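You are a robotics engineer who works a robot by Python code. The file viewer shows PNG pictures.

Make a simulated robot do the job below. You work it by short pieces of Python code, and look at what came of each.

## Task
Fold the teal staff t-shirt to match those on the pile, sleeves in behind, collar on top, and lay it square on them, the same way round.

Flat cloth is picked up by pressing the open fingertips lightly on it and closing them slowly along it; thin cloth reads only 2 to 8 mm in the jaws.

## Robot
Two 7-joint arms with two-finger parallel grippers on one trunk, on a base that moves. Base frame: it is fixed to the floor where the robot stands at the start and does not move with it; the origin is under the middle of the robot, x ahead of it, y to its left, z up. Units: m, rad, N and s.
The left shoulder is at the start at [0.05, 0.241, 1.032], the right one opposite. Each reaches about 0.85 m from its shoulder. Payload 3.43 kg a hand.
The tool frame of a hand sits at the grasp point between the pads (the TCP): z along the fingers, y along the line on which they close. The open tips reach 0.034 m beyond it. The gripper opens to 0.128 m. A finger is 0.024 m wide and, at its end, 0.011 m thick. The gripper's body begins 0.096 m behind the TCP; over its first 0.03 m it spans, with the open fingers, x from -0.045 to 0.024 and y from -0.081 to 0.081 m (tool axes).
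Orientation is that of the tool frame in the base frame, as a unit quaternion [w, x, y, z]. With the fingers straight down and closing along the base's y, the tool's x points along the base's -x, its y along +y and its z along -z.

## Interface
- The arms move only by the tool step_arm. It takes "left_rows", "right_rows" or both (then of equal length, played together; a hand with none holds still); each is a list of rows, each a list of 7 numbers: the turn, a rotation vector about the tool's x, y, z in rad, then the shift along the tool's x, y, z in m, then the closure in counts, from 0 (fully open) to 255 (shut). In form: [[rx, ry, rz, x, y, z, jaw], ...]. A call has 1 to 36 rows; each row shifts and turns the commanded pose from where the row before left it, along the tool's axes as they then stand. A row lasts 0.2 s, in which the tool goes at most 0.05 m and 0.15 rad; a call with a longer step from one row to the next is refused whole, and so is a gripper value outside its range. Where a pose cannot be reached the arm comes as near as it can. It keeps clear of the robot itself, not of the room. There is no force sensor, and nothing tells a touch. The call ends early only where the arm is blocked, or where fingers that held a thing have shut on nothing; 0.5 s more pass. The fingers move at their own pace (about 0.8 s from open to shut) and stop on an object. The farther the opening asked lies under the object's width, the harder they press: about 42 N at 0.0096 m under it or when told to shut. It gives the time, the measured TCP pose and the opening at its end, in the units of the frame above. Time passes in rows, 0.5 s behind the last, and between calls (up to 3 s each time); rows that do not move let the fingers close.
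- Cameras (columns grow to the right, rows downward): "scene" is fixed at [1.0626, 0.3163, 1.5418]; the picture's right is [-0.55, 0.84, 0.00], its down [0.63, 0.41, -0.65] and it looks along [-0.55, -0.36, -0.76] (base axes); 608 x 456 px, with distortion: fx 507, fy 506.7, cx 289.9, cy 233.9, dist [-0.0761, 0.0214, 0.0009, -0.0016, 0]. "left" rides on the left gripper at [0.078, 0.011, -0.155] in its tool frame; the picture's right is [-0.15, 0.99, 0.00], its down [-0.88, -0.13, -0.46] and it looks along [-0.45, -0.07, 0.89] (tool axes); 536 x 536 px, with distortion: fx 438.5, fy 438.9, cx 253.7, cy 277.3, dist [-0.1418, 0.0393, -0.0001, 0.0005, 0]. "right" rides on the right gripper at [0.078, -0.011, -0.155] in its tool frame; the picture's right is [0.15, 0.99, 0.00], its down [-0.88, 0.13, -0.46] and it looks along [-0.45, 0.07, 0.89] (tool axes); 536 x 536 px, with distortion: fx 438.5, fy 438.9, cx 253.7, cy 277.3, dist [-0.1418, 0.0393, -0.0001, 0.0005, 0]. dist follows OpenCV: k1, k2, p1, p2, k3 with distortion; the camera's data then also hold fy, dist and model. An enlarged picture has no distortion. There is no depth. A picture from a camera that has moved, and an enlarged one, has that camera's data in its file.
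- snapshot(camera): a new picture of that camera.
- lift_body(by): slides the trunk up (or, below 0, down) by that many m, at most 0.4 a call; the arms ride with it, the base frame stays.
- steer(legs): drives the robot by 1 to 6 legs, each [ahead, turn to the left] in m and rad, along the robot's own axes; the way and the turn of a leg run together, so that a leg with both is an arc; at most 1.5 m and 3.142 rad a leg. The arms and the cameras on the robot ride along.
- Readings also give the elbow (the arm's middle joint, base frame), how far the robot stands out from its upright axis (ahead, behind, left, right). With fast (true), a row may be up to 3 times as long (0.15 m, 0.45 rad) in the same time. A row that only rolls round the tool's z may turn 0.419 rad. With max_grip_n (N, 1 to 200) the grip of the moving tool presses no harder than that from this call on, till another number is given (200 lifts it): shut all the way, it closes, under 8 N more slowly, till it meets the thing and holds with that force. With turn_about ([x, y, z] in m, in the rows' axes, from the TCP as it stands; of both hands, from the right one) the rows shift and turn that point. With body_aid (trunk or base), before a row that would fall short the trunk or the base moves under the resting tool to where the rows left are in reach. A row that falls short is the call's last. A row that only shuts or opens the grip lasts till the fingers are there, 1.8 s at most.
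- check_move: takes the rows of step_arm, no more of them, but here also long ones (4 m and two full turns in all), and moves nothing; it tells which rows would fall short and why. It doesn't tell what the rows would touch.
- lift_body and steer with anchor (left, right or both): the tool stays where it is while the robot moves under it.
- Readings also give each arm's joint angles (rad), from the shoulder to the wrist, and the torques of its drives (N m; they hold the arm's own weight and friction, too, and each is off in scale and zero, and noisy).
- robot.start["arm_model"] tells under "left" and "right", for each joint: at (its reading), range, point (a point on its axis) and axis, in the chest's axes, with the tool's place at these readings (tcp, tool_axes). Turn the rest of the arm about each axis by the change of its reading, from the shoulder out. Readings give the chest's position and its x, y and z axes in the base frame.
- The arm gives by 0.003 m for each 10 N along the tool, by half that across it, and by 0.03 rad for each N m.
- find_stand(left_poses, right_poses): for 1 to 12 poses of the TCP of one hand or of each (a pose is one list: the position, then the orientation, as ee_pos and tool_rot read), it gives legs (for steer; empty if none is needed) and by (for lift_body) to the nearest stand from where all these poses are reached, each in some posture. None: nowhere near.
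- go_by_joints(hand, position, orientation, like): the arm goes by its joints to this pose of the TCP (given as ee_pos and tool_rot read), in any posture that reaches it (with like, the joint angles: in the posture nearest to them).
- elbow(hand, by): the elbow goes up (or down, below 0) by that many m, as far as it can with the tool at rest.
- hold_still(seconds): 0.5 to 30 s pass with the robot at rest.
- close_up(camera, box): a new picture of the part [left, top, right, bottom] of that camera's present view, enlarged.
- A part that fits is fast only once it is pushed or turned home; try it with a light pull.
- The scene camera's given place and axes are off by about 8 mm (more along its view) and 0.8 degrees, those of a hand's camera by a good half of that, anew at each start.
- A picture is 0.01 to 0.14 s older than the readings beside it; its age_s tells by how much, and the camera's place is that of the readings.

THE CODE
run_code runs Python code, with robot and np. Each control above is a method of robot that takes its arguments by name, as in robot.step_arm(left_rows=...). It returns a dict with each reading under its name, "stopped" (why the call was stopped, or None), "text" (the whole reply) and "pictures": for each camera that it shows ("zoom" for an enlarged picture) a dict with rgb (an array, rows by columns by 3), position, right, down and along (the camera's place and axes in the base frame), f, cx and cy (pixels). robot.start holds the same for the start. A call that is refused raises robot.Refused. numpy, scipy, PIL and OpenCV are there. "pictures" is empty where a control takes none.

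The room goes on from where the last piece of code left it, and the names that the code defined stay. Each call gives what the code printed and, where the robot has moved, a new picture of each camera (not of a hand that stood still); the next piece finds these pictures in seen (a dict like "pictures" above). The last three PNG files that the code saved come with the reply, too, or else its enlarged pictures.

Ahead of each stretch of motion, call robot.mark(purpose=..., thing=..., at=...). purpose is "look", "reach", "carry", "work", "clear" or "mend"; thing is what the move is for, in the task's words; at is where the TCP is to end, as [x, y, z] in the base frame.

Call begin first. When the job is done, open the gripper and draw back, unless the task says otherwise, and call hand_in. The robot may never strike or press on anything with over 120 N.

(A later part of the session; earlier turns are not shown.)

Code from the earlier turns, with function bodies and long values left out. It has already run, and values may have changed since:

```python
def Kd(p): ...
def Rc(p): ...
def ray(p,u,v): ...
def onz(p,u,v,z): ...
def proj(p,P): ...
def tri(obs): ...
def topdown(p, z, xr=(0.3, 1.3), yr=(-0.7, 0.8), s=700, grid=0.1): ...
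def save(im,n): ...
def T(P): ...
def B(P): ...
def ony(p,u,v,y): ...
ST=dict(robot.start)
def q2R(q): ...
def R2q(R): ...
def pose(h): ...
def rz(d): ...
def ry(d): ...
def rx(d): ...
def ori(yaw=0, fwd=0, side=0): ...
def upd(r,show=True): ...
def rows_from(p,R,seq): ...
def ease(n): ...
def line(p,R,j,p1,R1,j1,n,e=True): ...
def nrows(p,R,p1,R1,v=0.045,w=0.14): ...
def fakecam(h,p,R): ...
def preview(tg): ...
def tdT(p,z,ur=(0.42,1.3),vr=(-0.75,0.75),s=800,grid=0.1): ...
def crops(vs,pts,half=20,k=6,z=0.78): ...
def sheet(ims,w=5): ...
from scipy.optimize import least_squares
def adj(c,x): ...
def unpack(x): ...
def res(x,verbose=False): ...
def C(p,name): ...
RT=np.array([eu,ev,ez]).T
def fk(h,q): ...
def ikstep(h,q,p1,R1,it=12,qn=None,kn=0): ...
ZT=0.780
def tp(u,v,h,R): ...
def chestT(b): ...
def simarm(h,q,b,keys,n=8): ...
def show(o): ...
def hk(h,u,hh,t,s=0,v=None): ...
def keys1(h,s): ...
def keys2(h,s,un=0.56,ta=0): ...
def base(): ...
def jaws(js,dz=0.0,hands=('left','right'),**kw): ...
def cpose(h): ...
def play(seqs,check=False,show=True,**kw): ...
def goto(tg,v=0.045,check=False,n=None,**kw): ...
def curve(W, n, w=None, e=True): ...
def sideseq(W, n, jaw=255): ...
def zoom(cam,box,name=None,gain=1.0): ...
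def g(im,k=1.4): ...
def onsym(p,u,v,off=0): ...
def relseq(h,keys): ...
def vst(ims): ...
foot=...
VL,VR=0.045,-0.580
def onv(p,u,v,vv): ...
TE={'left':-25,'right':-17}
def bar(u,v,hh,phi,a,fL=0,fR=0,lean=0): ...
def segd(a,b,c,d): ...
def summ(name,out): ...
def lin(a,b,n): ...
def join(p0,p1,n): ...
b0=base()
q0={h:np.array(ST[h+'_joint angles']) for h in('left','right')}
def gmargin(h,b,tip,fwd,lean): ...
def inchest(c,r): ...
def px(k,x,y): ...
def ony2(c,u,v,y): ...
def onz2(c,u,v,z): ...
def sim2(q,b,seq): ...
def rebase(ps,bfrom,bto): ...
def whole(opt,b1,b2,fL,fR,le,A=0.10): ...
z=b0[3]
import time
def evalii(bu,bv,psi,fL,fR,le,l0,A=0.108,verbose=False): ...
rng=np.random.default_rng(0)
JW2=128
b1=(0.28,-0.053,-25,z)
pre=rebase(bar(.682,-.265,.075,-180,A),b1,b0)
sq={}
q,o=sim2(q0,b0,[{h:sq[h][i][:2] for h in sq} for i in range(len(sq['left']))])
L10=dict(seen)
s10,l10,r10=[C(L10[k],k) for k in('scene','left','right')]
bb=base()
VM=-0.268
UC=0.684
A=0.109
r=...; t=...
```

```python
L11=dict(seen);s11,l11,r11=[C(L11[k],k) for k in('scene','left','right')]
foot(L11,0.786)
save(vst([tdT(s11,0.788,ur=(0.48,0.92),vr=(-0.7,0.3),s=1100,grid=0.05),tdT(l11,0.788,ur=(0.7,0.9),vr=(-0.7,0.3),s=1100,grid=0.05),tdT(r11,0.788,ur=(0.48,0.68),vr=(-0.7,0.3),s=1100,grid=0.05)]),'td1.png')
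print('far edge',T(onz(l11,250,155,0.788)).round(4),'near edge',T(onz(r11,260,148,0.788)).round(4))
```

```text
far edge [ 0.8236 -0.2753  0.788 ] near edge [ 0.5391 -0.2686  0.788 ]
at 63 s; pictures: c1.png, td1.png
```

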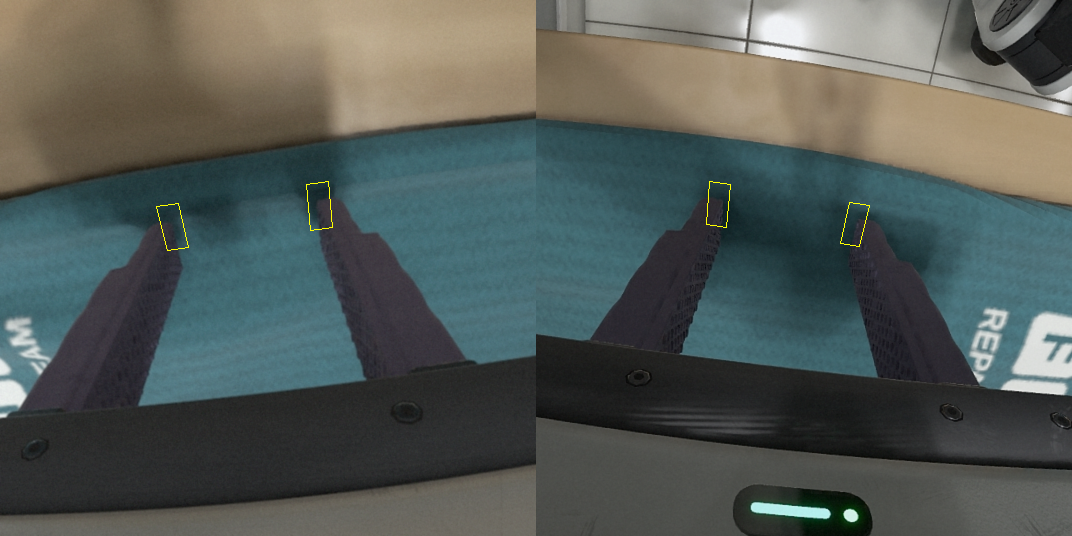

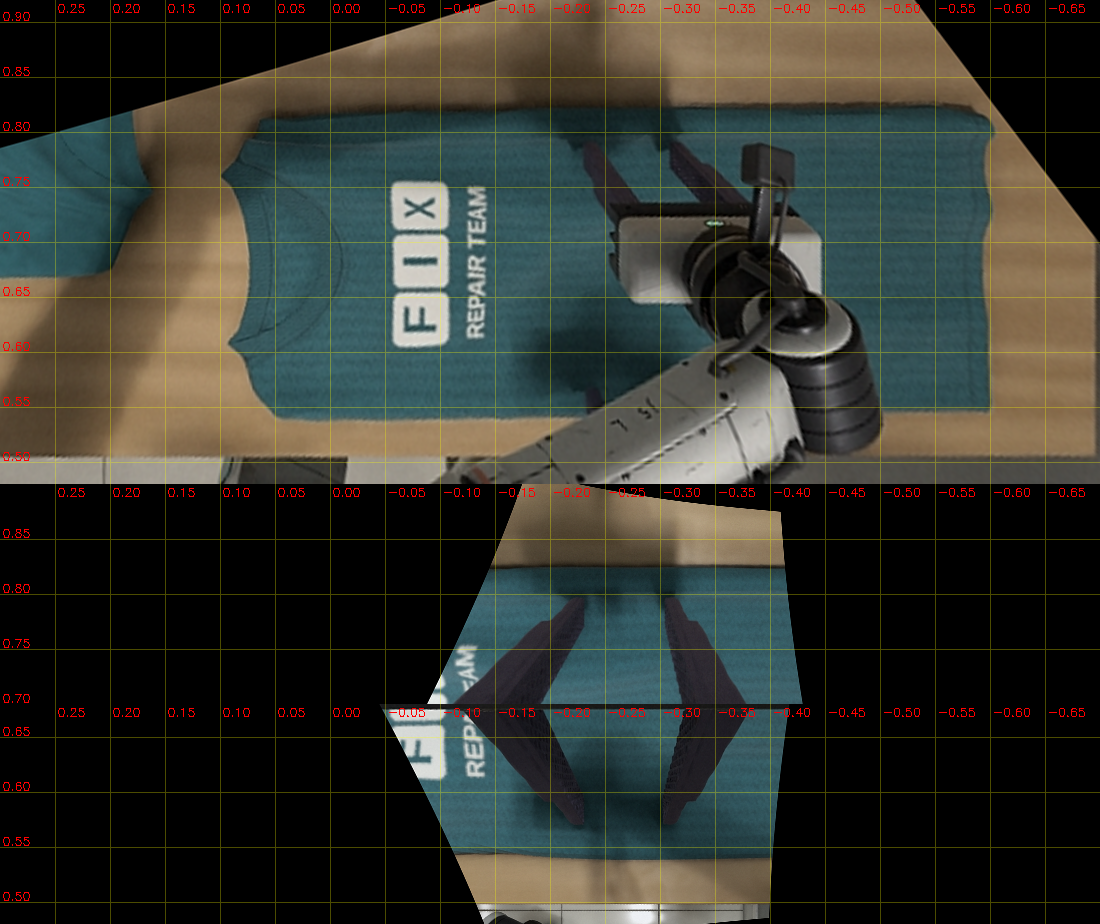

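```python
UC=0.682;HP=0.0005
sq={}
for h in('left','right'):
    s=line(*cpose(h),JW2,*bar(UC,VM,HP+0.0005,-180,A)[h],JW2,5)
    s.append((*bar(UC,VM,HP,-180,A)[h],JW2))
    js=[137,146,155,164,173,182,191,200,209,218,227,237,255,255,255];prev=JW2
    for i,j in enumerate(js):
        s.append((*bar(UC,VM+(min(prev,237)-JW2)*0.00025,HP+1e-4*(i%2),-180,A)[h],j));prev=j
    sq[h]=s
r=play(sq);print(ST['left_joint torques'],ST['right_joint torques'])
a=zoom('left',[160,110,340,290],None);c=zoom('right',[170,110,350,290],None);save(np.hstack([g(a['rgb']),g(c['rgb'])]),'c1.png')
```

```text
t 72.1 stopped None
left tcpT [ 0.7906 -0.2435  0.8195] open 0.008 elbowT [0.712 0.028 1.16 ] q [1.454, 0.106, -1.915, 1.026, 1.655, -1.201, -1.78]
right tcpT [ 0.5735 -0.242   0.8181] open 0.0077 elbowT [ 0.426 -0.499  1.089] q [1.178, 0.401, -1.653, 1.916, 1.141, -1.484, 1.117]
baseT [ 0.282 -0.05 ] -24.8 chest z 1.2032 out [0.64, 0.28, 0.33, 0.4]
cmd-meas {'left': array([ 0.0004,  0.0027, -0.005 ]), 'right': array([-0.0005,  0.0012, -0.0036])}
[12.56, -0.34, 1.96, -0.78, -0.31, -0.66, 0.13] [8.39, -1.12, 2.61, 1.54, 0.43, 0.61, 0.01]
at 72 s; pictures: scene, right, left, c1.png
```

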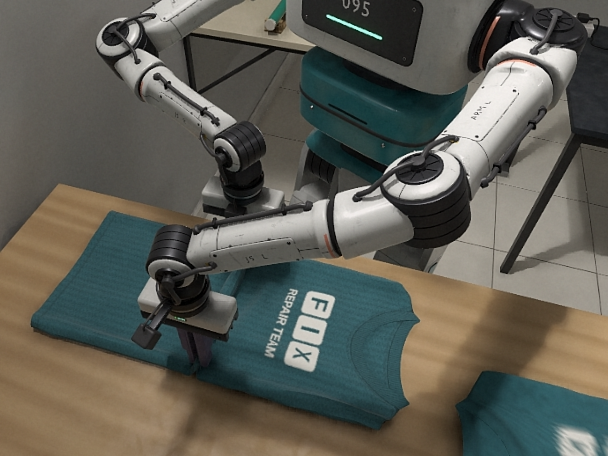

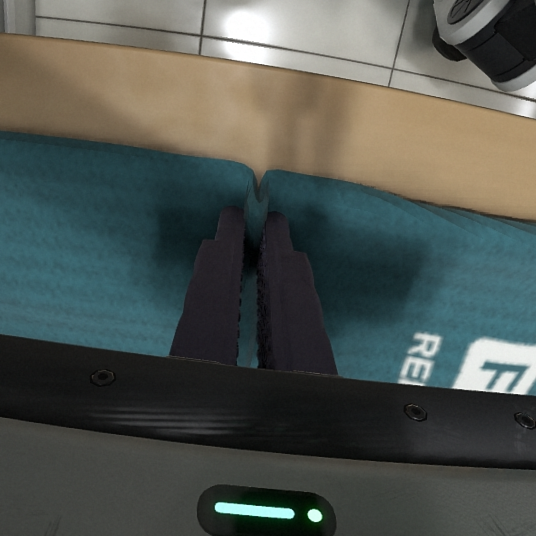

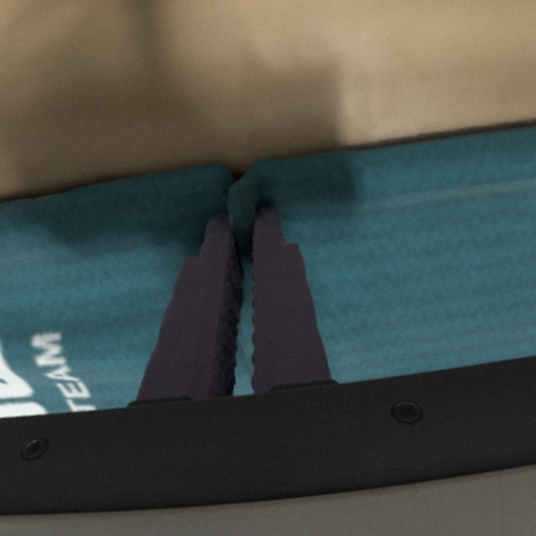

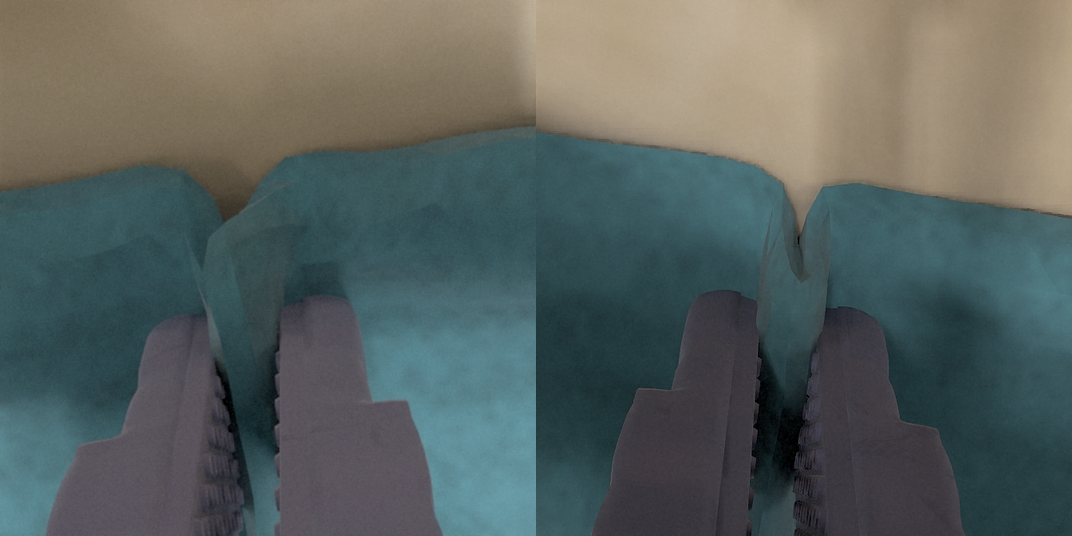

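```python
def barseq(W,n,w,jaw=255,e=True):
    S_=curve(W,n,np.array(w),e);P=[bar(*x) for x in S_]
    return {h:[(*p[h],jaw) for p in P] for h in('left','right')}
def simsq(sq,name='sim',b=None):
    q={h:np.array(ST[h+'_joint angles']) for h in sq}
    q,o=sim2(q,b or base(),[{h:sq[h][i][:2] for h in sq} for i in range(len(sq['left']))]);summ(name,o);return q,o
V0=VM+0.027
sq=barseq([[UC,V0,HP,-180,A,0,0,0],[UC,V0+.022,.05,-180,A+.001,0,0,-1],[UC,-.115,.19,-180,A+.002,0,0,-6],[UC+.003,-.09,.29,-180,A+.002,0,0,-8],[UC+.01,-.095,.40,-180,A+.002,0,0,-8]],24,[1,1,1,0,0,0,0,0])
simsq(sq);t=play(sq,check=True);print(t)
if t.startswith('every'):
    robot.mark(purpose='work',thing='teal staff t-shirt: lift at mid-length to fold it in half',at=[float(x) for x in sq['left'][-1][0]])
    r=play(sq)
```

```text
sim d0.204 | l e0.000 marg0.04 q4min1.05 ch0.18 [ 2.1  0.4 -1.7  1.2  2.  -2.  -1.9] | r e0.000 marg0.02 q4min1.56 ch0.04 [ 1.8 -0.1 -1.   1.6  1.9 -2.   1.4] Rv-0.50 Lv0.16
every row is in reach
t 77.6 stopped None
left tcpT [ 0.8036 -0.0995  1.2138] open 0.0077 elbowT [0.684 0.135 1.377] q [2.224, 0.387, -1.864, 1.19, 2.089, -1.901, -1.951]
right tcpT [ 0.5805 -0.0991  1.2134] open 0.0076 elbowT [ 0.483 -0.396  1.34 ] q [2.002, 0.009, -1.204, 1.567, 2.066, -1.773, 1.295]
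baseT [ 0.282 -0.05 ] -24.8 chest z 1.2034 out [0.6, 0.28, 0.41, 0.3]
cmd-meas {'left': array([-0.0006, -0.0002, -0.0001]), 'right': array([ 0.0005, -0.0007,  0.0003])}
at 78 s; pictures: scene, right, left
```

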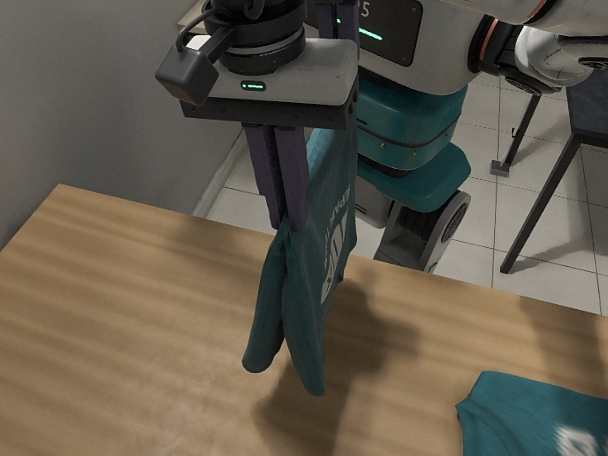

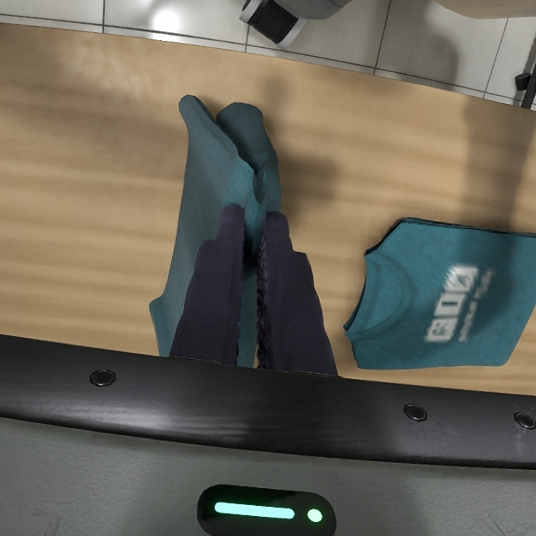

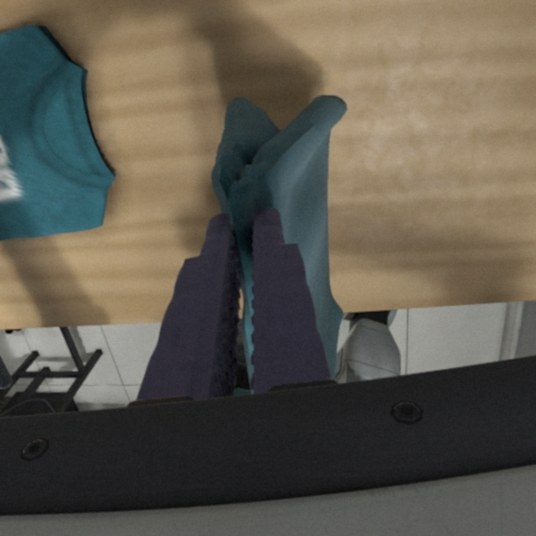

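```python
L12=dict(seen);s12,l12,r12=[C(L12[k],k) for k in('scene','left','right')]
for uv in[(100,352),(35,353),(70,400),(5,385),(30,410)]: print(uv,T(onz(l12,*uv,0)).round(2))
print('right cam',[T(onz(r12,*uv,0)).round(2) for uv in[(522,82),(530,10)]])
print('rack foot',T(onz(s12,500,168,0)).round(2),'dark leg',T(onz(s12,505,272,0)).round(2))
a=zoom('left',[170,70,380,280],None);c=zoom('right',[130,70,340,280],None);save(np.hstack([g(a['rgb'],1.6),g(c['rgb'],1.6)]),'c1.png')
b=zoom('scene',[180,160,440,410],'c2.png',1.6);a=zoom('left',[0,290,160,450],'c3.png',1.3)
```

```text
(100, 352) [-0.13  0.89  0.  ]
(35, 353) [-0.13  1.23  0.  ]
(70, 400) [-0.41  1.16  0.  ]
(5, 385) [-0.32  1.5   0.  ]
(30, 410) [-0.49  1.43  0.  ]
right cam [array([0.42, 0.97, 0.  ]), array([0.2 , 0.91, 0.  ])]
rack foot [-0.83  0.44  0.  ] dark leg [-0.22  0.47  0.  ]
at 78 s; pictures: c1.png, c2.png, c3.png
```

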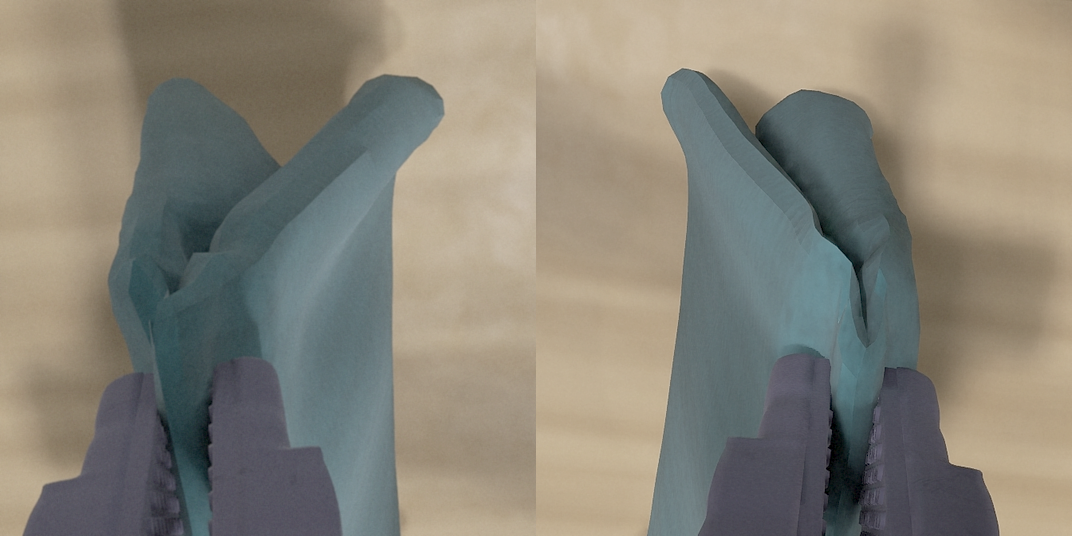

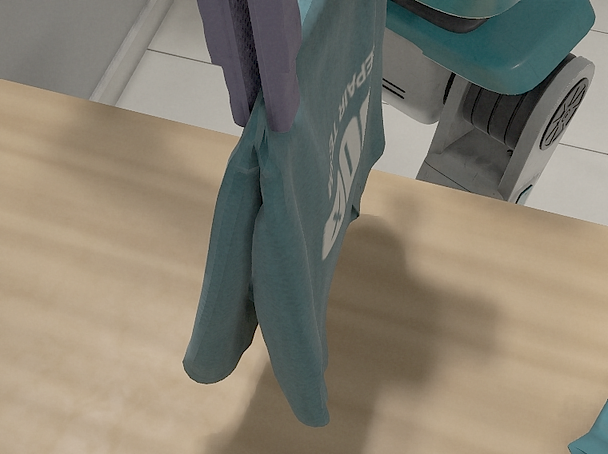

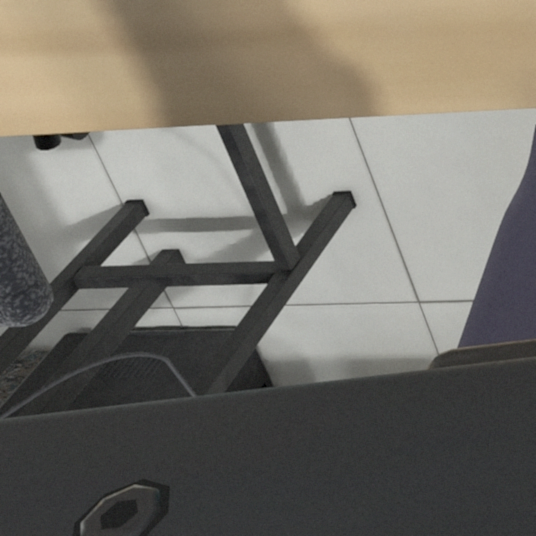

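```python
for n,o in dict(hemFar=[(s12,256,372),(l12,333,101)],shFar=[(s12,317,395),(l12,238,101)],hemNear=[(r12,187,99),(l12,343,315)],hemFar2=[(r12,151,304),(l12,340,103)]).items():
    X,e=tri(o);print(n,T(X).round(3),e)
print('neck near',onv(s12,341,279,-0.07).round(3))
A2=A+.002
def laypath(fL,fR,l0,le,uc=.828,n=8):
    W=[[uc,.12,.385,0,A2,fL,fR,l0],[uc,.135,.335,0,A2,fL,fR,l0],[uc,.21,.295,0,A2,fL,fR,l0*.85+le*.15],[uc,.32,.21,0,A2,fL,fR,l0*.55+le*.45],[uc,.43,.11,0,A2,fL,fR,l0*.2+le*.8],[uc,.497,.05,0,A2,fL,fR,le]]
    return W
qn={h:np.array(ST[h+'_joint angles']) for h in('left','right')};bn=base();pn={h:cpose(h) for h in qn}
def turnpath(b2,W0):
    # bar parameters after the drive
    p=rebase(pn,bn,b2);tl,tr=[T(p[h][0]+0.034*p[h][1][:,2]) for h in('left','right')];c=(tl+tr)/2;d=tr-tl;phi=np.degrees(np.arctan2(d[1],d[0]))
    return p,c,phi
def barR(u,v,hh,phi,a,fL,fR,lean):
    # tilt and lean ride with the bar
    M=RT@rz(phi)@RT.T;c=B([u,v,0]);P=bar(u,v,hh,0,a,fL,fR,lean)
    return {h:(c+M@(p-c),M@R) for h,(p,R) in P.items()}
def turnseq(b2,W0,n,p=None):
    if p is None: p=rebase(pn,bn,b2)
    tl,tr=[T(p[h][0]+0.034*p[h][1][:,2]) for h in('left','right')];c=(tl+tr)/2;d=tr-tl;phi=np.degrees(np.arctan2(d[1],d[0]))
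    mid=np.array(b2[:2])+rz(b2[2])[:2,:2]@[0.47,-0.03]
    W=[[c[0],c[1],c[2]-ZT,phi,A2,0,0,8],[mid[0],mid[1],.415,b2[2]-80,A2,0,0,15],W0]
    return [barR(*x) for x in curve(W,n,np.array([1,1,1,0.003,0,0,0,0]))]
def ev2(bu,bv,psi,fL,fR,le,l0,verbose=False):
    b2=(bu,bv,psi,bn[3]);W=laypath(fL,fR,l0,le)
    q,o1=sim2(qn,b2,turnseq(b2,W[0],12));q,o2=sim2(q,b2,[bar(*x) for x in W]);o=o1+o2;H=('left','right')
    if verbose: summ(' turn',o1);summ(' lay',o2)
    return min(min(k['d'] for k in o)-0.12,min(k[h]['ch'] for k in o for h in H)-0.02,0.1*(min(k[h]['q'][3] for k in o for h in H)-0.4),0.1*(min(k[h]['q'][1] for k in o for h in H)+0.42),0.1-50*max(k[h]['e'] for k in o for h in H))
t0=time.time();cand=[]
while time.time()-t0<45:
    psi=rng.uniform(8,30);um=0.462-max(0.09*np.cos(np.radians(psi))+0.06*np.sin(np.radians(psi)),0.05*np.cos(np.radians(psi))+0.2*np.sin(np.radians(psi)))
    x=[um-rng.uniform(0,0.025),0.42-psi*0.005+rng.uniform(-0.04,0.04),psi,rng.uniform(3,16),rng.uniform(8,20),rng.uniform(6,14),rng.uniform(32,44)]
    cand.append((ev2(*x),np.round(x,3)))
cand.sort(key=lambda c:-c[0]);print(len(cand))
for c in cand[:10]: print(round(c[0],3),c[1])
ev2(*cand[0][1],verbose=True)
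```

```text
hemFar [ 0.82  -0.139  0.864] [0.0058, 0.0058]
shFar [ 0.836 -0.043  0.887] [0.0035, 0.0035]
hemNear [ 0.556 -0.132  0.869] [0.0045, 0.0045]
hemFar2 [ 0.82  -0.152  0.868] [0.001, 0.001]
neck near [ 0.487 -0.07   0.676]
723
-0.258 [ 0.36   0.362 14.92   3.441 19.925  7.325 37.453]
-0.354 [ 0.355  0.348 15.082 10.934 19.471  6.684 36.397]
-0.356 [ 0.351  0.352 13.678 11.901 17.09  11.861 32.139]
-0.371 [ 0.349  0.33  18.329  8.992 17.581  7.537 36.309]
-0.379 [ 0.349  0.327 17.52  15.477 16.817  9.761 33.784]
-0.393 [ 0.348  0.335 16.988  7.813 11.982  8.107 32.864]
-0.405 [ 0.342  0.341 15.093 10.442 19.79   7.855 32.811]
-0.407 [ 0.347  0.324 19.515  5.612  9.603  9.551 34.422]
-0.41 [ 0.359  0.346 13.131  9.695 18.762 11.713 32.182]
-0.427 [ 0.356  0.331 16.411  7.171 19.909  8.111 37.852]
 turn d0.107 | l e0.000 marg0.01 q4min0.90 ch0.05 [ 2.4 -0.3 -1.9  1.3  2.9 -0.8  1. ] | r e0.007 marg0.00 q4min0.67 ch0.09 [ 2.6  0.5 -2.6  1.7  1.8 -1.6 -2.3] Rv0.06 Lv0.76
 lay d0.107 | l e0.000 marg0.01 q4min1.29 ch0.05 [ 2.1  0.1 -2.5  1.9  1.9 -0.5  1.2] | r e0.000 marg0.00 q4min1.00 ch0.14 [ 1.7 -0.2 -2.4  1.   1.8 -1.  -1.7] Rv0.06 Lv0.69
at 78 s; pictures: none, as the robot has not moved
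```

```python
b2=(0.335,0.325,19,bn[3]);W=laypath(10,14,36,8)
q,o=sim2(qn,b2,turnseq(b2,W[0],14)+[bar(*x) for x in W])
for k in o: print('d%.3f'%k['d'],*['| e%.3f ch%.2f %s'%(k[h]['e'],k[h]['ch'],k[h]['q'].round(2)) for h in('left','right')])
```

```text
d0.210 | e0.000 ch0.17 [ 2.22  0.36 -1.89  1.13  2.11 -1.92 -1.84] | e0.000 ch0.08 [ 1.96  0.08 -1.18  1.56  2.06 -1.84  1.08]
d0.219 | e0.000 ch0.17 [ 2.22  0.32 -1.91  1.05  2.14 -1.94 -1.69] | e0.000 ch0.13 [ 1.91  0.15 -1.15  1.52  2.04 -1.92  0.8 ]
d0.222 | e0.000 ch0.16 [ 2.22  0.28 -1.94  0.99  2.19 -1.96 -1.49] | e0.000 ch0.16 [ 1.94  0.24 -1.24  1.42  2.08 -1.96  0.4 ]
d0.222 | e0.000 ch0.15 [ 2.22  0.24 -1.95  0.95  2.26 -1.97 -1.25] | e0.000 ch0.18 [ 1.99  0.28 -1.35  1.27  2.09 -2.01 -0.04]
d0.222 | e0.000 ch0.15 [ 2.23  0.21 -1.96  0.94  2.35 -1.96 -0.96] | e0.000 ch0.16 [ 2.1   0.26 -1.63  1.06  2.19 -2.01 -0.54]
d0.222 | e0.000 ch0.14 [ 2.25  0.19 -1.96  0.99  2.45 -1.91 -0.67] | e0.000 ch0.14 [ 2.21  0.17 -2.    0.84  2.36 -2.01 -1.05]
d0.222 | e0.000 ch0.14 [ 2.27  0.17 -1.96  1.07  2.56 -1.83 -0.38] | e0.000 ch0.11 [ 2.28 -0.   -2.55  0.64  2.7  -2.01 -1.55]
d0.209 | e0.000 ch0.13 [ 2.3   0.14 -1.95  1.15  2.66 -1.7  -0.1 ] | e0.012 ch0.12 [ 2.26  0.02 -2.55  0.66  2.59 -2.01 -1.79]
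d0.190 | e0.000 ch0.12 [ 2.33  0.1  -1.94  1.23  2.74 -1.52  0.14] | e0.009 ch0.12 [ 2.24  0.03 -2.55  0.65  2.45 -2.01 -2.03]
d0.167 | e0.000 ch0.11 [ 2.36  0.05 -1.93  1.3   2.8  -1.33  0.36] | e0.000 ch0.13 [ 2.26  0.07 -2.55  0.72  2.33 -1.96 -2.21]
d0.153 | e0.000 ch0.10 [ 2.4  -0.03 -1.92  1.36  2.84 -1.13  0.54] | e0.000 ch0.13 [ 2.35  0.14 -2.56  0.96  2.23 -1.84 -2.29]
d0.144 | e0.000 ch0.08 [ 2.43 -0.12 -1.9   1.38  2.83 -0.96  0.71] | e0.000 ch0.14 [ 2.43  0.24 -2.56  1.17  2.12 -1.74 -2.32]
d0.139 | e0.000 ch0.06 [ 2.47 -0.22 -1.9   1.37  2.85 -0.81  0.84] | e0.000 ch0.16 [ 2.49  0.33 -2.56  1.35  2.   -1.68 -2.33]
d0.136 | e0.000 ch0.04 [ 2.51 -0.3  -1.89  1.35  2.85 -0.72  0.95] | e0.000 ch0.18 [ 2.54  0.41 -2.56  1.49  1.9  -1.64 -2.34]
d0.136 | e0.000 ch0.04 [ 2.51 -0.3  -1.89  1.35  2.85 -0.72  0.95] | e0.000 ch0.18 [ 2.54  0.41 -2.56  1.49  1.9  -1.64 -2.34]
d0.151 | e0.000 ch0.05 [ 2.46 -0.28 -1.95  1.48  2.82 -0.57  0.93] | e0.000 ch0.17 [ 2.45  0.39 -2.57  1.54  1.88 -1.57 -2.23]
d0.163 | e0.000 ch0.07 [ 2.44 -0.15 -2.05  1.68  2.77 -0.52  0.88] | e0.000 ch0.16 [ 2.32  0.27 -2.49  1.44  1.94 -1.52 -2.13]
d0.176 | e0.000 ch0.09 [ 2.4  -0.06 -2.26  1.87  2.65 -0.42  0.79] | e0.000 ch0.15 [ 2.09  0.1  -2.41  1.25  1.97 -1.39 -2.  ]
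d0.179 | e0.000 ch0.10 [ 2.3  -0.1  -2.55  1.94  2.51 -0.26  0.73] | e0.000 ch0.15 [ 1.81 -0.1  -2.36  0.93  1.97 -1.24 -1.95]
d0.169 | e0.000 ch0.14 [ 2.06  0.09 -2.54  1.91  1.74 -0.41  1.23] | e0.000 ch0.14 [ 1.55 -0.28 -2.35  0.51  1.97 -1.2  -2.05]
at 78 s; pictures: none, as the robot has not moved
```

```python
def turnseq(b2,W0,n,p=None):
    if p is None: p=rebase(pn,bn,b2)
    tl,tr=[T(p[h][0]+0.034*p[h][1][:,2]) for h in('left','right')];c=(tl+tr)/2;d=tr-tl;phi=np.degrees(np.arctan2(d[1],d[0]))
    mid=np.array(b2[:2])+rz(b2[2])[:2,:2]@[0.42,-0.03]
    W=[[c[0],c[1],c[2]-ZT,phi,A2,0,0,8],[mid[0],mid[1],.40,b2[2]-75,A2,0,0,2],W0]
    return [barR(*x) for x in curve(W,n,np.array([1,1,1,0.003,0,0,0,0.002]))]
t0=time.time();cand=[]
while time.time()-t0<45:
    psi=rng.uniform(10,30);um=0.462-max(0.09*np.cos(np.radians(psi))+0.06*np.sin(np.radians(psi)),0.05*np.cos(np.radians(psi))+0.2*np.sin(np.radians(psi)))
    x=[um-rng.uniform(0,0.025),0.42-psi*0.005+rng.uniform(-0.04,0.04),psi,rng.uniform(3,16),rng.uniform(8,20),rng.uniform(6,14),rng.uniform(30,42)]
    cand.append((ev2(*x),np.round(x,3)))
cand.sort(key=lambda c:-c[0]);print(len(cand))
for c in cand[:10]: print(round(c[0],3),c[1])
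ev2(*cand[0][1],verbose=True)
```

```text
726
0.017 [ 0.341  0.341 14.16  12.917 19.569  8.782 38.948]
0.016 [ 0.329  0.32  17.706 14.729 19.312  6.735 37.204]
0.015 [ 0.347  0.313 18.071  7.691 15.22   6.083 33.235]
0.015 [ 0.341  0.345 16.425 11.452 19.369  8.13  39.907]
0.015 [ 0.354  0.338 15.147  4.696 13.061  8.52  37.492]
0.014 [ 0.352  0.329 15.705  6.759 17.199  7.632 41.784]
0.014 [ 0.328  0.31  20.755  8.875 16.578  7.442 38.386]
0.014 [ 0.356  0.333 15.508  8.446 18.701 11.142 34.776]
0.014 [ 0.328  0.296 22.371  7.547 19.245  7.882 41.857]
0.013 [ 0.356  0.321 16.594  7.097 16.538  9.814 33.593]
 turn d0.137 | l e0.000 marg0.00 q4min1.23 ch0.04 [ 2.6 -0.2 -1.9  1.5  2.9 -0.5  1. ] | r e0.000 marg0.01 q4min1.15 ch0.08 [ 2.3  0.6 -2.1  1.6  1.5 -1.9 -2.3] Rv0.02 Lv0.77
 lay d0.137 | l e0.000 marg0.00 q4min1.50 ch0.04 [ 2.1  0.2 -2.6  2.1  1.3 -0.4  1.7] | r e0.000 marg0.12 q4min0.66 ch0.14 [ 1.5 -0.3 -2.   0.7  1.4 -1.3 -1.9] Rv0.02 Lv0.69
at 78 s; pictures: none, as the robot has not moved
```

```python
def fwd(b,legs):
    u,v,a=b[0],b[1],np.radians(b[2]);out=[]
    for s,t in legs:
        for k in range(20):
            a+=t/40;u+=s/20*np.cos(a);v+=s/20*np.sin(a);a+=t/40;out.append((u,v,np.degrees(a)))
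    return np.array(out)
GOAL=np.array([0.342,0.33,16.0]);bn=base();TH1=62
f=lambda x:fwd(bn,[[-x[0],0],[0,np.radians(TH1-bn[2])],[x[1],0],[0.2,np.radians(GOAL[2]-TH1)]])[-1,:2]-GOAL[:2]
x=least_squares(f,[0.2,0.2]).x;legs=[[-float(x[0]),0.0],[0.0,float(np.radians(TH1-bn[2]))],[float(x[1]),0.0]];print(legs)
P=fwd(bn,legs+[[0.2,np.radians(GOAL[2]-TH1)]]);a=np.radians(P[:,2])
print('hip max u',(P[:,0]+0.05*np.cos(a)+0.2*np.abs(np.sin(a))).max().round(3),'min u',P[:,0].min().round(3),'hand max v',(P[:,1]+0.58*np.sin(a)+0.22*np.cos(a)).max().round(3))
robot.mark(purpose='carry',thing='folded teal staff t-shirt to the pile',at=[float(x) for x in bar(.828,.497,.05,0,A2,10,16,8)['left'][0]])
r=upd(robot.steer(legs=legs));CMD={}
if not r['stopped']:
    bb=base();print(bb)
    dth=np.radians(GOAL[2]-bb[2])
    x=least_squares(lambda x:(fwd(bb,[[x[0],dth]])[-1,:2]-GOAL[:2])*[2,1],[0.2]).x
    print(x,fwd(bb,[[x[0],dth]])[-1])
    if np.abs(fwd(bb,[[x[0],dth]])[-1,:2]-GOAL[:2]).max()<0.015:
        r=upd(robot.steer(legs=[[float(x[0]),float(dth)]]));print(base())
```

```text
[[-0.20175455541414086, 0.0], [0.0, 1.5170444872012414], [0.1988229683071344, 0.0]]
hip max u 0.445 min u 0.097 hand max v 0.836
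t 84.9 stopped None
left tcpT [0.2549 0.7261 1.2134] open 0.0074 elbowT [0.016 0.617 1.377] q [2.222, 0.387, -1.862, 1.189, 2.087, -1.902, -1.953]
right tcpT [0.2446 0.5035 1.2131] open 0.0073 elbowT [0.536 0.392 1.339] q [2.002, 0.007, -1.204, 1.566, 2.065, -1.775, 1.293]
baseT [0.182 0.205] 62.4 chest z 1.2033 out [0.6, 0.28, 0.41, 0.3]
(np.float64(0.18478140271298726), np.float64(0.2052433024764044), np.float64(62.47889378977765), np.float64(1.2033))
[0.2078043] [ 0.3413616   0.33312661 16.        ]
t 91.8 stopped stopped in leg 1: the robot was blocked (the scanner: something stands in the base's way); the commanded pose is now the measured one
left tcpT [0.6971 0.679  1.2134] open 0.0071 elbowT [0.444 0.748 1.377] q [2.22, 0.387, -1.861, 1.19, 2.084, -1.904, -1.953]
right tcpT [0.5472 0.514  1.2129] open 0.0073 elbowT [0.702 0.243 1.339] q [2.0, 0.007, -1.204, 1.567, 2.065, -1.773, 1.295]
baseT [0.312 0.319] 23.0 chest z 1.2033 out [0.6, 0.28, 0.41, 0.3]
(np.float64(0.311359958498446), np.float64(0.322038718547702), np.float64(22.925144974550108), np.float64(1.2033))
at 92 s; pictures: scene, right, left
```

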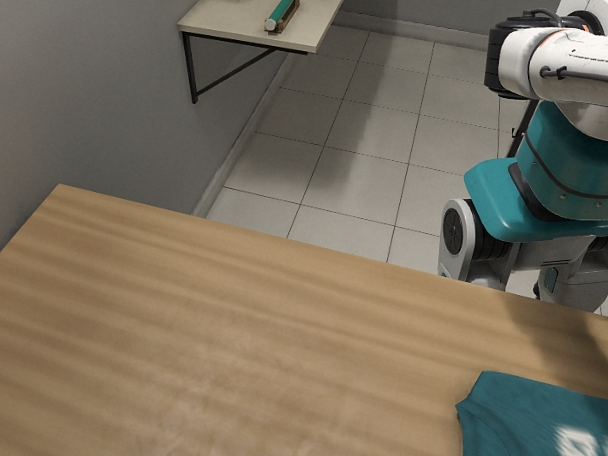

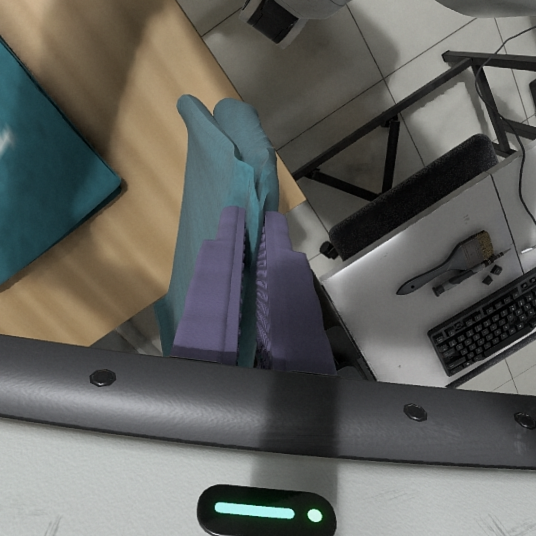

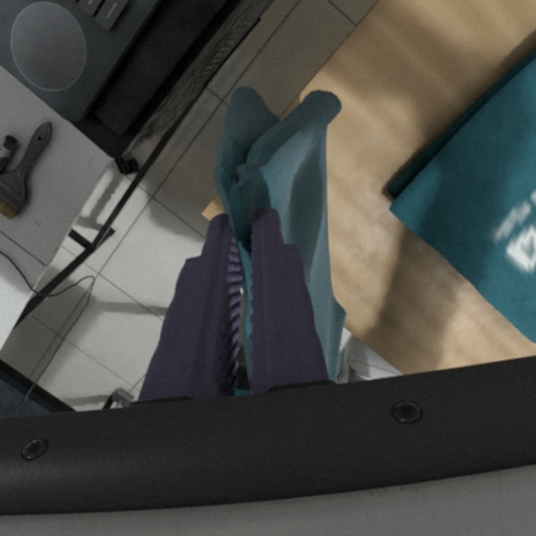

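```python
L13=dict(seen);s13,l13,r13=[C(L13[k],k) for k in('scene','left','right')]
print('foldN',T(onz(l13,389,208,0.799)).round(4),'foldF',T(onz(r13,122,179,0.799)).round(4),T(tri([(l13,389,208),(r13,122,179)])[0]).round(4),'was',[0.6932,0.517,0.7989])
print('table corner',T(onz(l13,201,214,0.78)).round(3),T(onz(r13,305,200,0.78)).round(3))
bn=base();qn={h:np.array(ST[h+'_joint angles']) for h in('left','right')};pn={h:cpose(h) for h in qn}
t0=time.time();cand=[]
while time.time()-t0<25:
    x=[bn[0],bn[1],bn[2],rng.uniform(3,22),rng.uniform(10,28),rng.uniform(4,14),rng.uniform(32,46)]
    cand.append((ev2(*x),np.round(x,3)))
cand.sort(key=lambda c:-c[0]);print(len(cand))
for c in cand[:12]: print(round(c[0],3),c[1])
ev2(*cand[0][1],verbose=True)
```

```text
foldN [0.687  0.5111 0.799 ] foldF [0.6858 0.5146 0.799 ] [0.6862 0.5132 0.8018] was [0.6932, 0.517, 0.7989]
table corner [0.502 0.695 0.78 ] [0.502 0.694 0.78 ]
409
0.015 [ 0.311  0.322 22.925 12.032 18.603  8.489 45.978]
0.015 [ 0.311  0.322 22.925 15.364 22.11   5.23  45.779]
0.015 [ 0.311  0.322 22.925 12.035 17.99   7.365 45.333]
0.015 [ 0.311  0.322 22.925 17.257 14.072  4.777 45.46 ]
0.015 [ 0.311  0.322 22.925 13.902 12.487  4.69  45.253]
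0.015 [ 0.311  0.322 22.925 15.028 19.418  7.091 45.152]
0.014 [ 0.311  0.322 22.925 16.556 18.771  5.266 45.115]
0.014 [ 0.311  0.322 22.925 18.678 23.783  8.241 45.438]
0.014 [ 0.311  0.322 22.925 18.512 25.171 10.93  45.119]
0.014 [ 0.311  0.322 22.925 15.334 20.823  4.223 44.611]
0.014 [ 0.311  0.322 22.925 18.822 14.621  6.419 45.064]
0.014 [ 0.311  0.322 22.925 15.137 17.92  10.023 44.473]
 turn d0.138 | l e0.000 marg0.02 q4min1.23 ch0.06 [ 2.4 -0.3 -1.9  1.4  2.8 -0.5  0.9] | r e0.000 marg0.00 q4min1.16 ch0.08 [ 2.3  0.6 -2.3  1.6  1.5 -1.9 -2.3] Rv0.05 Lv0.77
 lay d0.138 | l e0.000 marg0.02 q4min1.39 ch0.06 [ 2.   0.  -2.5  1.8  1.9 -0.4  1. ] | r e0.000 marg0.09 q4min0.66 ch0.15 [ 1.5 -0.1 -2.   0.7  1.5 -1.3 -1.9] Rv0.05 Lv0.66
at 92 s; pictures: none, as the robot has not moved
```

```python
fL,fR,l0,le=11,17,38,9;UP=0.825
def layW(uc=UP,v0=.15):
    return [[uc,v0,.39,0,A2,fL,fR,l0],[uc,v0+.012,.335,0,A2,fL,fR,l0],[uc,.225,.295,0,A2,fL,fR,l0*.85+le*.15],[uc,.325,.21,0,A2,fL,fR,l0*.55+le*.45],[uc,.43,.11,0,A2,fL,fR,l0*.2+le*.8],[uc,.497,.05,0,A2,fL,fR,le]]
W=layW();P=turnseq(bn,W[0],20,pn)+[bar(*x) for x in curve(W,14,np.array([1,1,1,0,0,0,0,0]),e=False)]
sq={h:[(*p[h],255) for p in P] for h in('left','right')}
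simsq(sq);print(play(sq,check=True))
P=turnseq(bn,W[0],34,pn);sqT={h:[(*p[h],255) for p in P] for h in('left','right')}
for h in sqT:
    R_=np.array(rows_from(*cpose(h),sqT[h]));print(h,np.linalg.norm(R_[:,:3],axis=1).max(),np.linalg.norm(R_[:,3:6],axis=1).max())
print(np.array([np.r_[T(p['left'][0]+.034*p['left'][1][:,2]),T(p['right'][0]+.034*p['right'][1][:,2])] for p in P])[::3].round(3))
print(play(sqT,check=True))
```

```text
sim d0.141 | l e0.000 marg0.01 q4min1.21 ch0.06 [ 2.   0.  -2.5  1.8  2.  -0.4  1. ] | r e0.000 marg0.02 q4min0.60 ch0.07 [ 1.5 -0.1 -2.   0.6  1.5 -1.3 -2. ] Rv0.05 Lv0.77
every row is in reach
left 0.10365931220580901 0.024048980752904396
right 0.10365931220580903 0.02029925094134607
[[0.691 0.683 1.18  0.552 0.51  1.18 ]
 [0.682 0.681 1.18  0.587 0.481 1.18 ]
 [0.669 0.668 1.18  0.634 0.449 1.18 ]
 [0.654 0.639 1.18  0.687 0.419 1.18 ]
 [0.644 0.592 1.18  0.74  0.392 1.18 ]
 [0.642 0.534 1.18  0.786 0.365 1.18 ]
 [0.647 0.466 1.179 0.827 0.334 1.179]
 [0.658 0.392 1.178 0.86  0.3   1.178]
 [0.673 0.317 1.176 0.887 0.261 1.176]
 [0.688 0.249 1.174 0.908 0.22  1.174]
 [0.703 0.192 1.172 0.925 0.182 1.172]
 [0.714 0.15  1.17  0.936 0.15  1.17 ]]
every row is in reach
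at 92 s; pictures: scene
```

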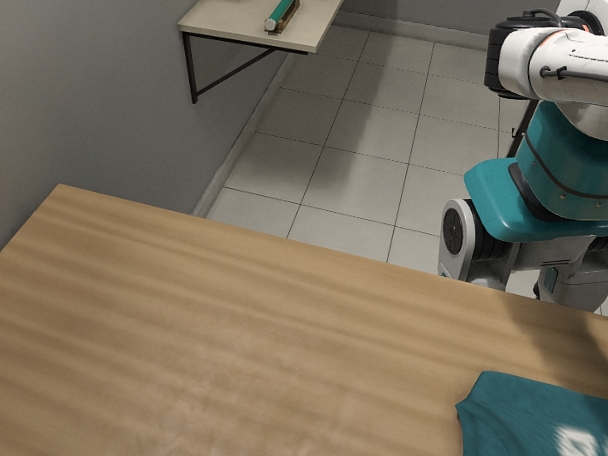

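```python
W0=[UP,.15,.40,0,A2,fL,fR,l0]
P=turnseq(bn,W0,32,pn);sqT={h:[(*p[h],255) for p in P] for h in('left','right')}
t=play(sqT,check=True);print(t)
if t.startswith('every'): r=play(sqT)
```

```text
every row is in reach
t 98.8 stopped None
left tcpT [0.7071 0.1705 1.2064] open 0.0069 elbowT [0.517 0.576 1.382] q [2.218, -0.222, -1.614, 1.316, 2.351, -0.883, 1.138]
right tcpT [0.9255 0.1701 1.2053] open 0.0071 elbowT [0.696 0.056 1.383] q [2.347, 0.571, -2.199, 1.452, 1.597, -1.92, -2.285]
baseT [0.312 0.319] 23.0 chest z 1.2029 out [0.6, 0.28, 0.3, 0.47]
cmd-meas {'left': array([ 0.0005,  0.    , -0.0001]), 'right': array([ 0.0006, -0.0001,  0.0003])}
at 99 s; pictures: scene, right, left
```

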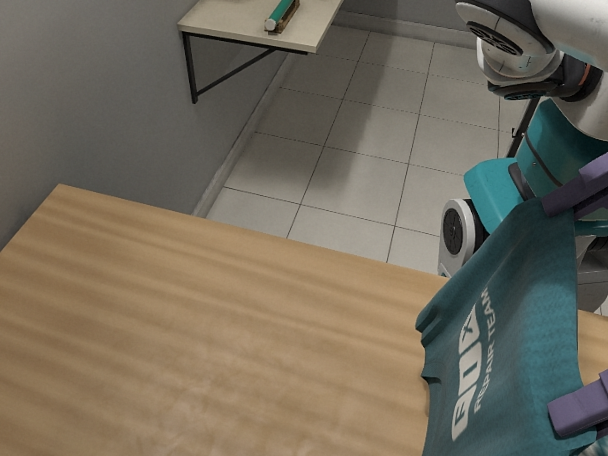

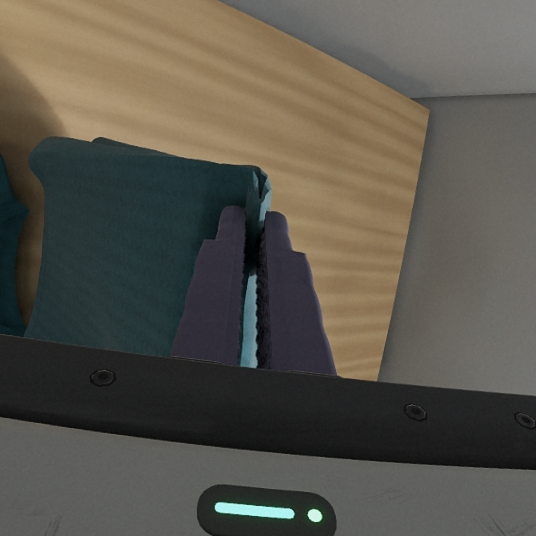

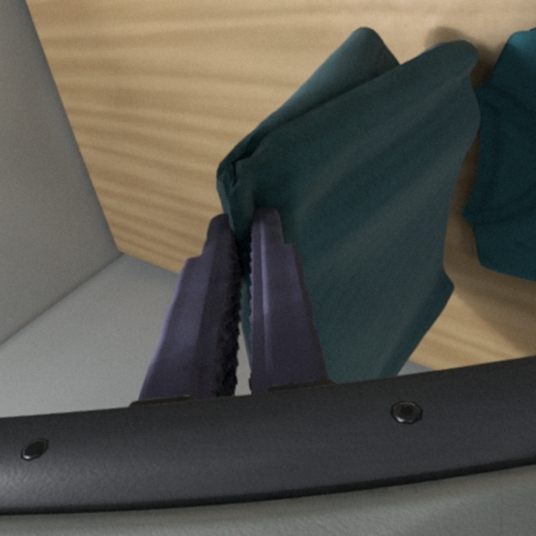

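```python
L14=dict(seen);s14,l14,r14=[C(L14[k],k) for k in('scene','left','right')]
for n,o in dict(hemFar=[(r14,30,155),(l14,453,285)],shNear=[(s14,417,326),(l14,366,28)],shNear2=[(s14,440,290),(l14,366,28)]).items():
    X,e=tri(o);print(n,T(X).round(3),e)
for hh in(0.86,0.875): print(hh,'hemNear',T(onz(l14,474,45,hh)).round(3),'hemFar',T(onz(r14,33,148,hh)).round(3),T(onz(l14,453,285,hh)).round(3),'hem mid',T(onz(l14,478,130,hh)).round(3),T(onz(r14,42,240,hh)).round(3))
print('pile neckF',T(onz(r14,29,209,0.802)).round(4),T(onz(l14,463,213,0.802)).round(4),T(tri([(r14,29,209),(l14,463,213)])[0]).round(4),'shF',T(onz(l14,480,263,0.815)).round(4),'shN',T(onz(l14,513,33,0.812)).round(4))
a=zoom('left',[300,0,536,300],None);c=zoom('right',[0,100,236,340],None);save(g(a['rgb'],1.6),'c1.png');save(g(c['rgb'],1.6),'c2.png')
b=zoom('scene',[370,180,608,456],'c3.png',1.5)
```

```text
hemFar [0.964 0.181 0.868] [0.0, 0.0]
shNear [0.68  0.074 0.876] [0.0017, 0.0017]
shNear2 [0.664 0.096 0.946] [0.008, 0.008]
0.86 hemNear [0.696 0.169 0.86 ] hemFar [0.971 0.176 0.86 ] [0.97  0.179 0.86 ] hem mid [0.774 0.181 0.86 ] [0.878 0.16  0.86 ]
0.875 hemNear [0.693 0.173 0.875] hemFar [0.97  0.18  0.875] [0.958 0.182 0.875] hem mid [0.769 0.184 0.875] [0.88  0.164 0.875]
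pile neckF [0.9044 0.1621 0.802 ] [0.9024 0.1663 0.802 ] [0.9041 0.1637 0.7998] shF [0.9605 0.1989 0.815 ] shN [0.6938 0.1937 0.812 ]
at 100 s; pictures: c1.png, c2.png, c3.png
```

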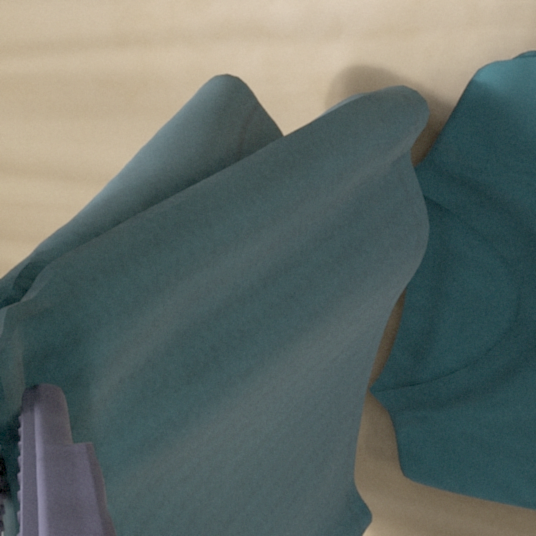

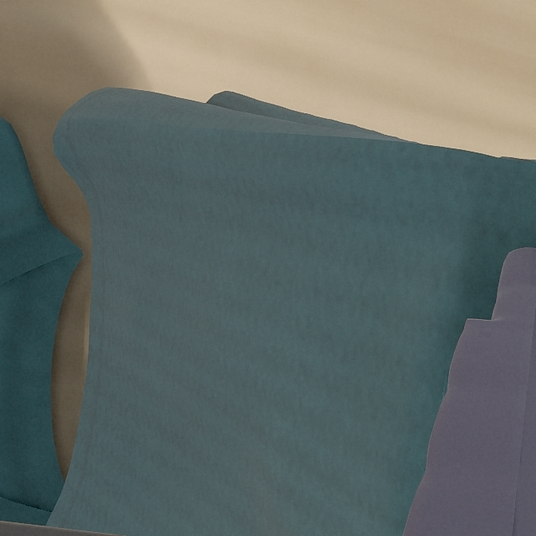

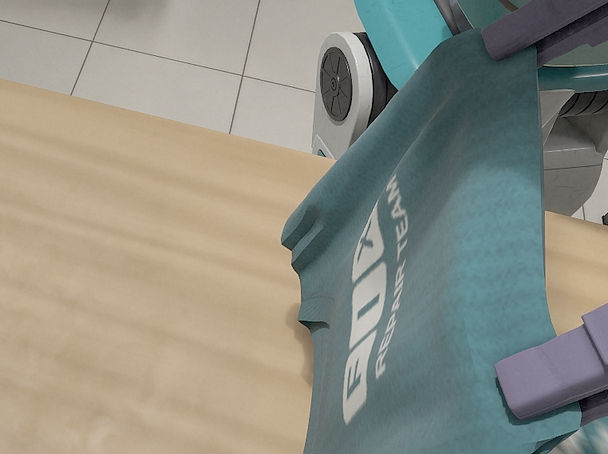

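```python
UP=0.825
def lw(v,hh,k,uc=None): return [uc or UP,v,hh,0,A2,fL,fR,l0+(le-l0)*k]
W=[lw(.15,.40,0),lw(.153,.354,0),lw(.19,.329,.05),lw(.245,.295,.15),lw(.34,.213,.45)]
sq=barseq(W,16,[1,1,1,0,0,0,0,0])
W2=[W[-1],lw(.435,.115,.8),lw(.495,.055,1)];sq2=barseq(W2,10,[1,1,1,0,0,0,0,0])
full={h:sq[h]+sq2[h] for h in sq};simsq(full);t=play(full,check=True);print(t)
if t.startswith('every'): r=play(sq)
```

```text
sim d0.141 | l e0.000 marg0.16 q4min1.35 ch0.06 [ 2.   0.1 -2.4  1.8  1.8 -0.5  1.1] | r e0.000 marg0.11 q4min0.64 ch0.15 [ 1.5 -0.1 -2.1  0.6  1.6 -1.3 -2. ] Rv0.05 Lv0.70
every row is in reach
t 103.9 stopped None
left tcpT [0.7068 0.3541 1.0232] open 0.0069 elbowT [0.509 0.683 1.35 ] q [2.094, 0.105, -2.012, 1.782, 2.119, -0.667, 1.049]
right tcpT [0.9258 0.3538 1.0227] open 0.007 elbowT [0.739 0.184 1.3  ] q [1.929, 0.225, -2.121, 1.211, 1.649, -1.604, -1.939]
baseT [0.312 0.319] 23.0 chest z 1.2027 out [0.66, 0.28, 0.32, 0.37]
cmd-meas {'left': array([ 0.0007, -0.    ,  0.0001]), 'right': array([ 0.0003, -0.0001, -0.0002])}
at 104 s; pictures: scene, right, left
```

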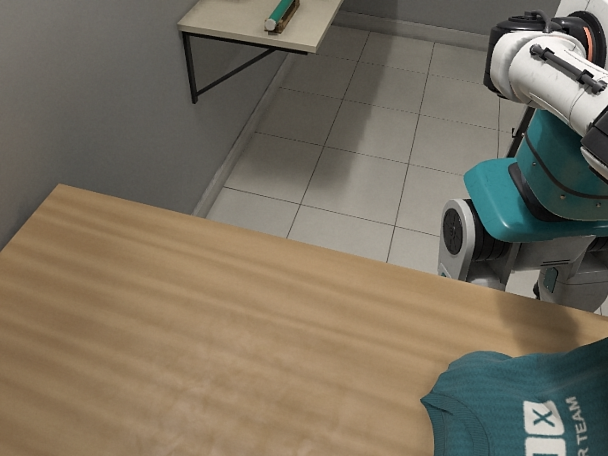

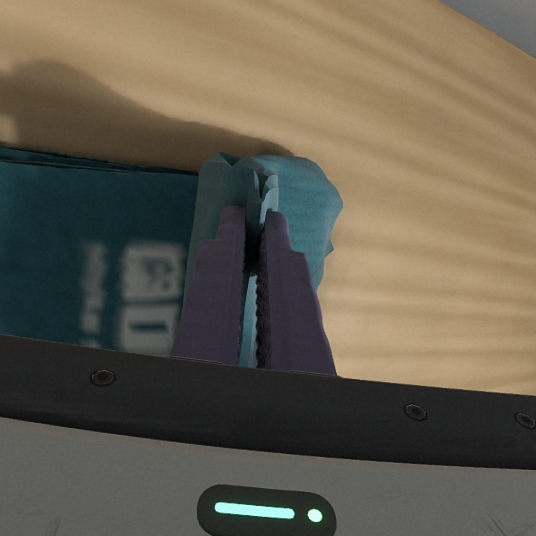

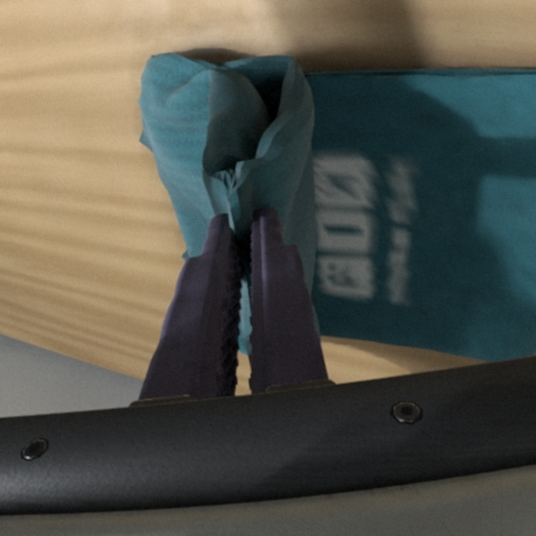

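```python
L15=dict(seen);s15,l15,r15=[C(L15[k],k) for k in('scene','left','right')]
for n,o in dict(neckN=[(s15,420,400),(l15,139,140)],neckF=[(r15,335,252),(l15,181,256)]).items():
    X,e=tri(o);print(n,T(X).round(3),e)
print('pile near edge',[T(onz(l15,*uv,0.805)).round(4) for uv in[(320,77),(420,73),(520,73)]],'far edge',[T(onz(r15,*uv,0.805)).round(4) for uv in[(190,176),(100,168),(10,160)]],[T(onz(l15,*uv,0.805)).round(4) for uv in[(330,335),(470,360)]])
print('shirt near',[T(onz(l15,*uv,0.82)).round(4) for uv in[(160,54),(270,56)]],'far',[T(onz(r15,*uv,0.82)).round(4) for uv in[(220,153),(290,156)]])
a=zoom('left',[120,20,350,250],None);c=zoom('right',[160,110,370,320],None);save(np.hstack([g(a['rgb'],1.5),g(c['rgb'],1.5)]),'c1.png')
b=zoom('scene',[400,300,608,456],'c3.png',1.4)
```

```text
neckN [0.753 0.11  0.783] [0.0011, 0.0011]
neckF [0.904 0.12  0.786] [0.0021, 0.0021]
pile near edge [array([0.6929, 0.3207, 0.805 ]), array([0.6915, 0.3939, 0.805 ]), array([0.6913, 0.4586, 0.805 ])] far edge [array([0.9623, 0.3078, 0.805 ]), array([0.9583, 0.3854, 0.805 ]), array([0.9556, 0.4533, 0.805 ])] [array([0.9724, 0.3145, 0.805 ]), array([0.9712, 0.4645, 0.805 ])]
shirt near [array([0.6633, 0.1918, 0.82  ]), array([0.6723, 0.2885, 0.82  ])] far [array([0.9853, 0.2885, 0.82  ]), array([0.9948, 0.2177, 0.82  ])]
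at 104 s; pictures: c1.png, c3.png
```

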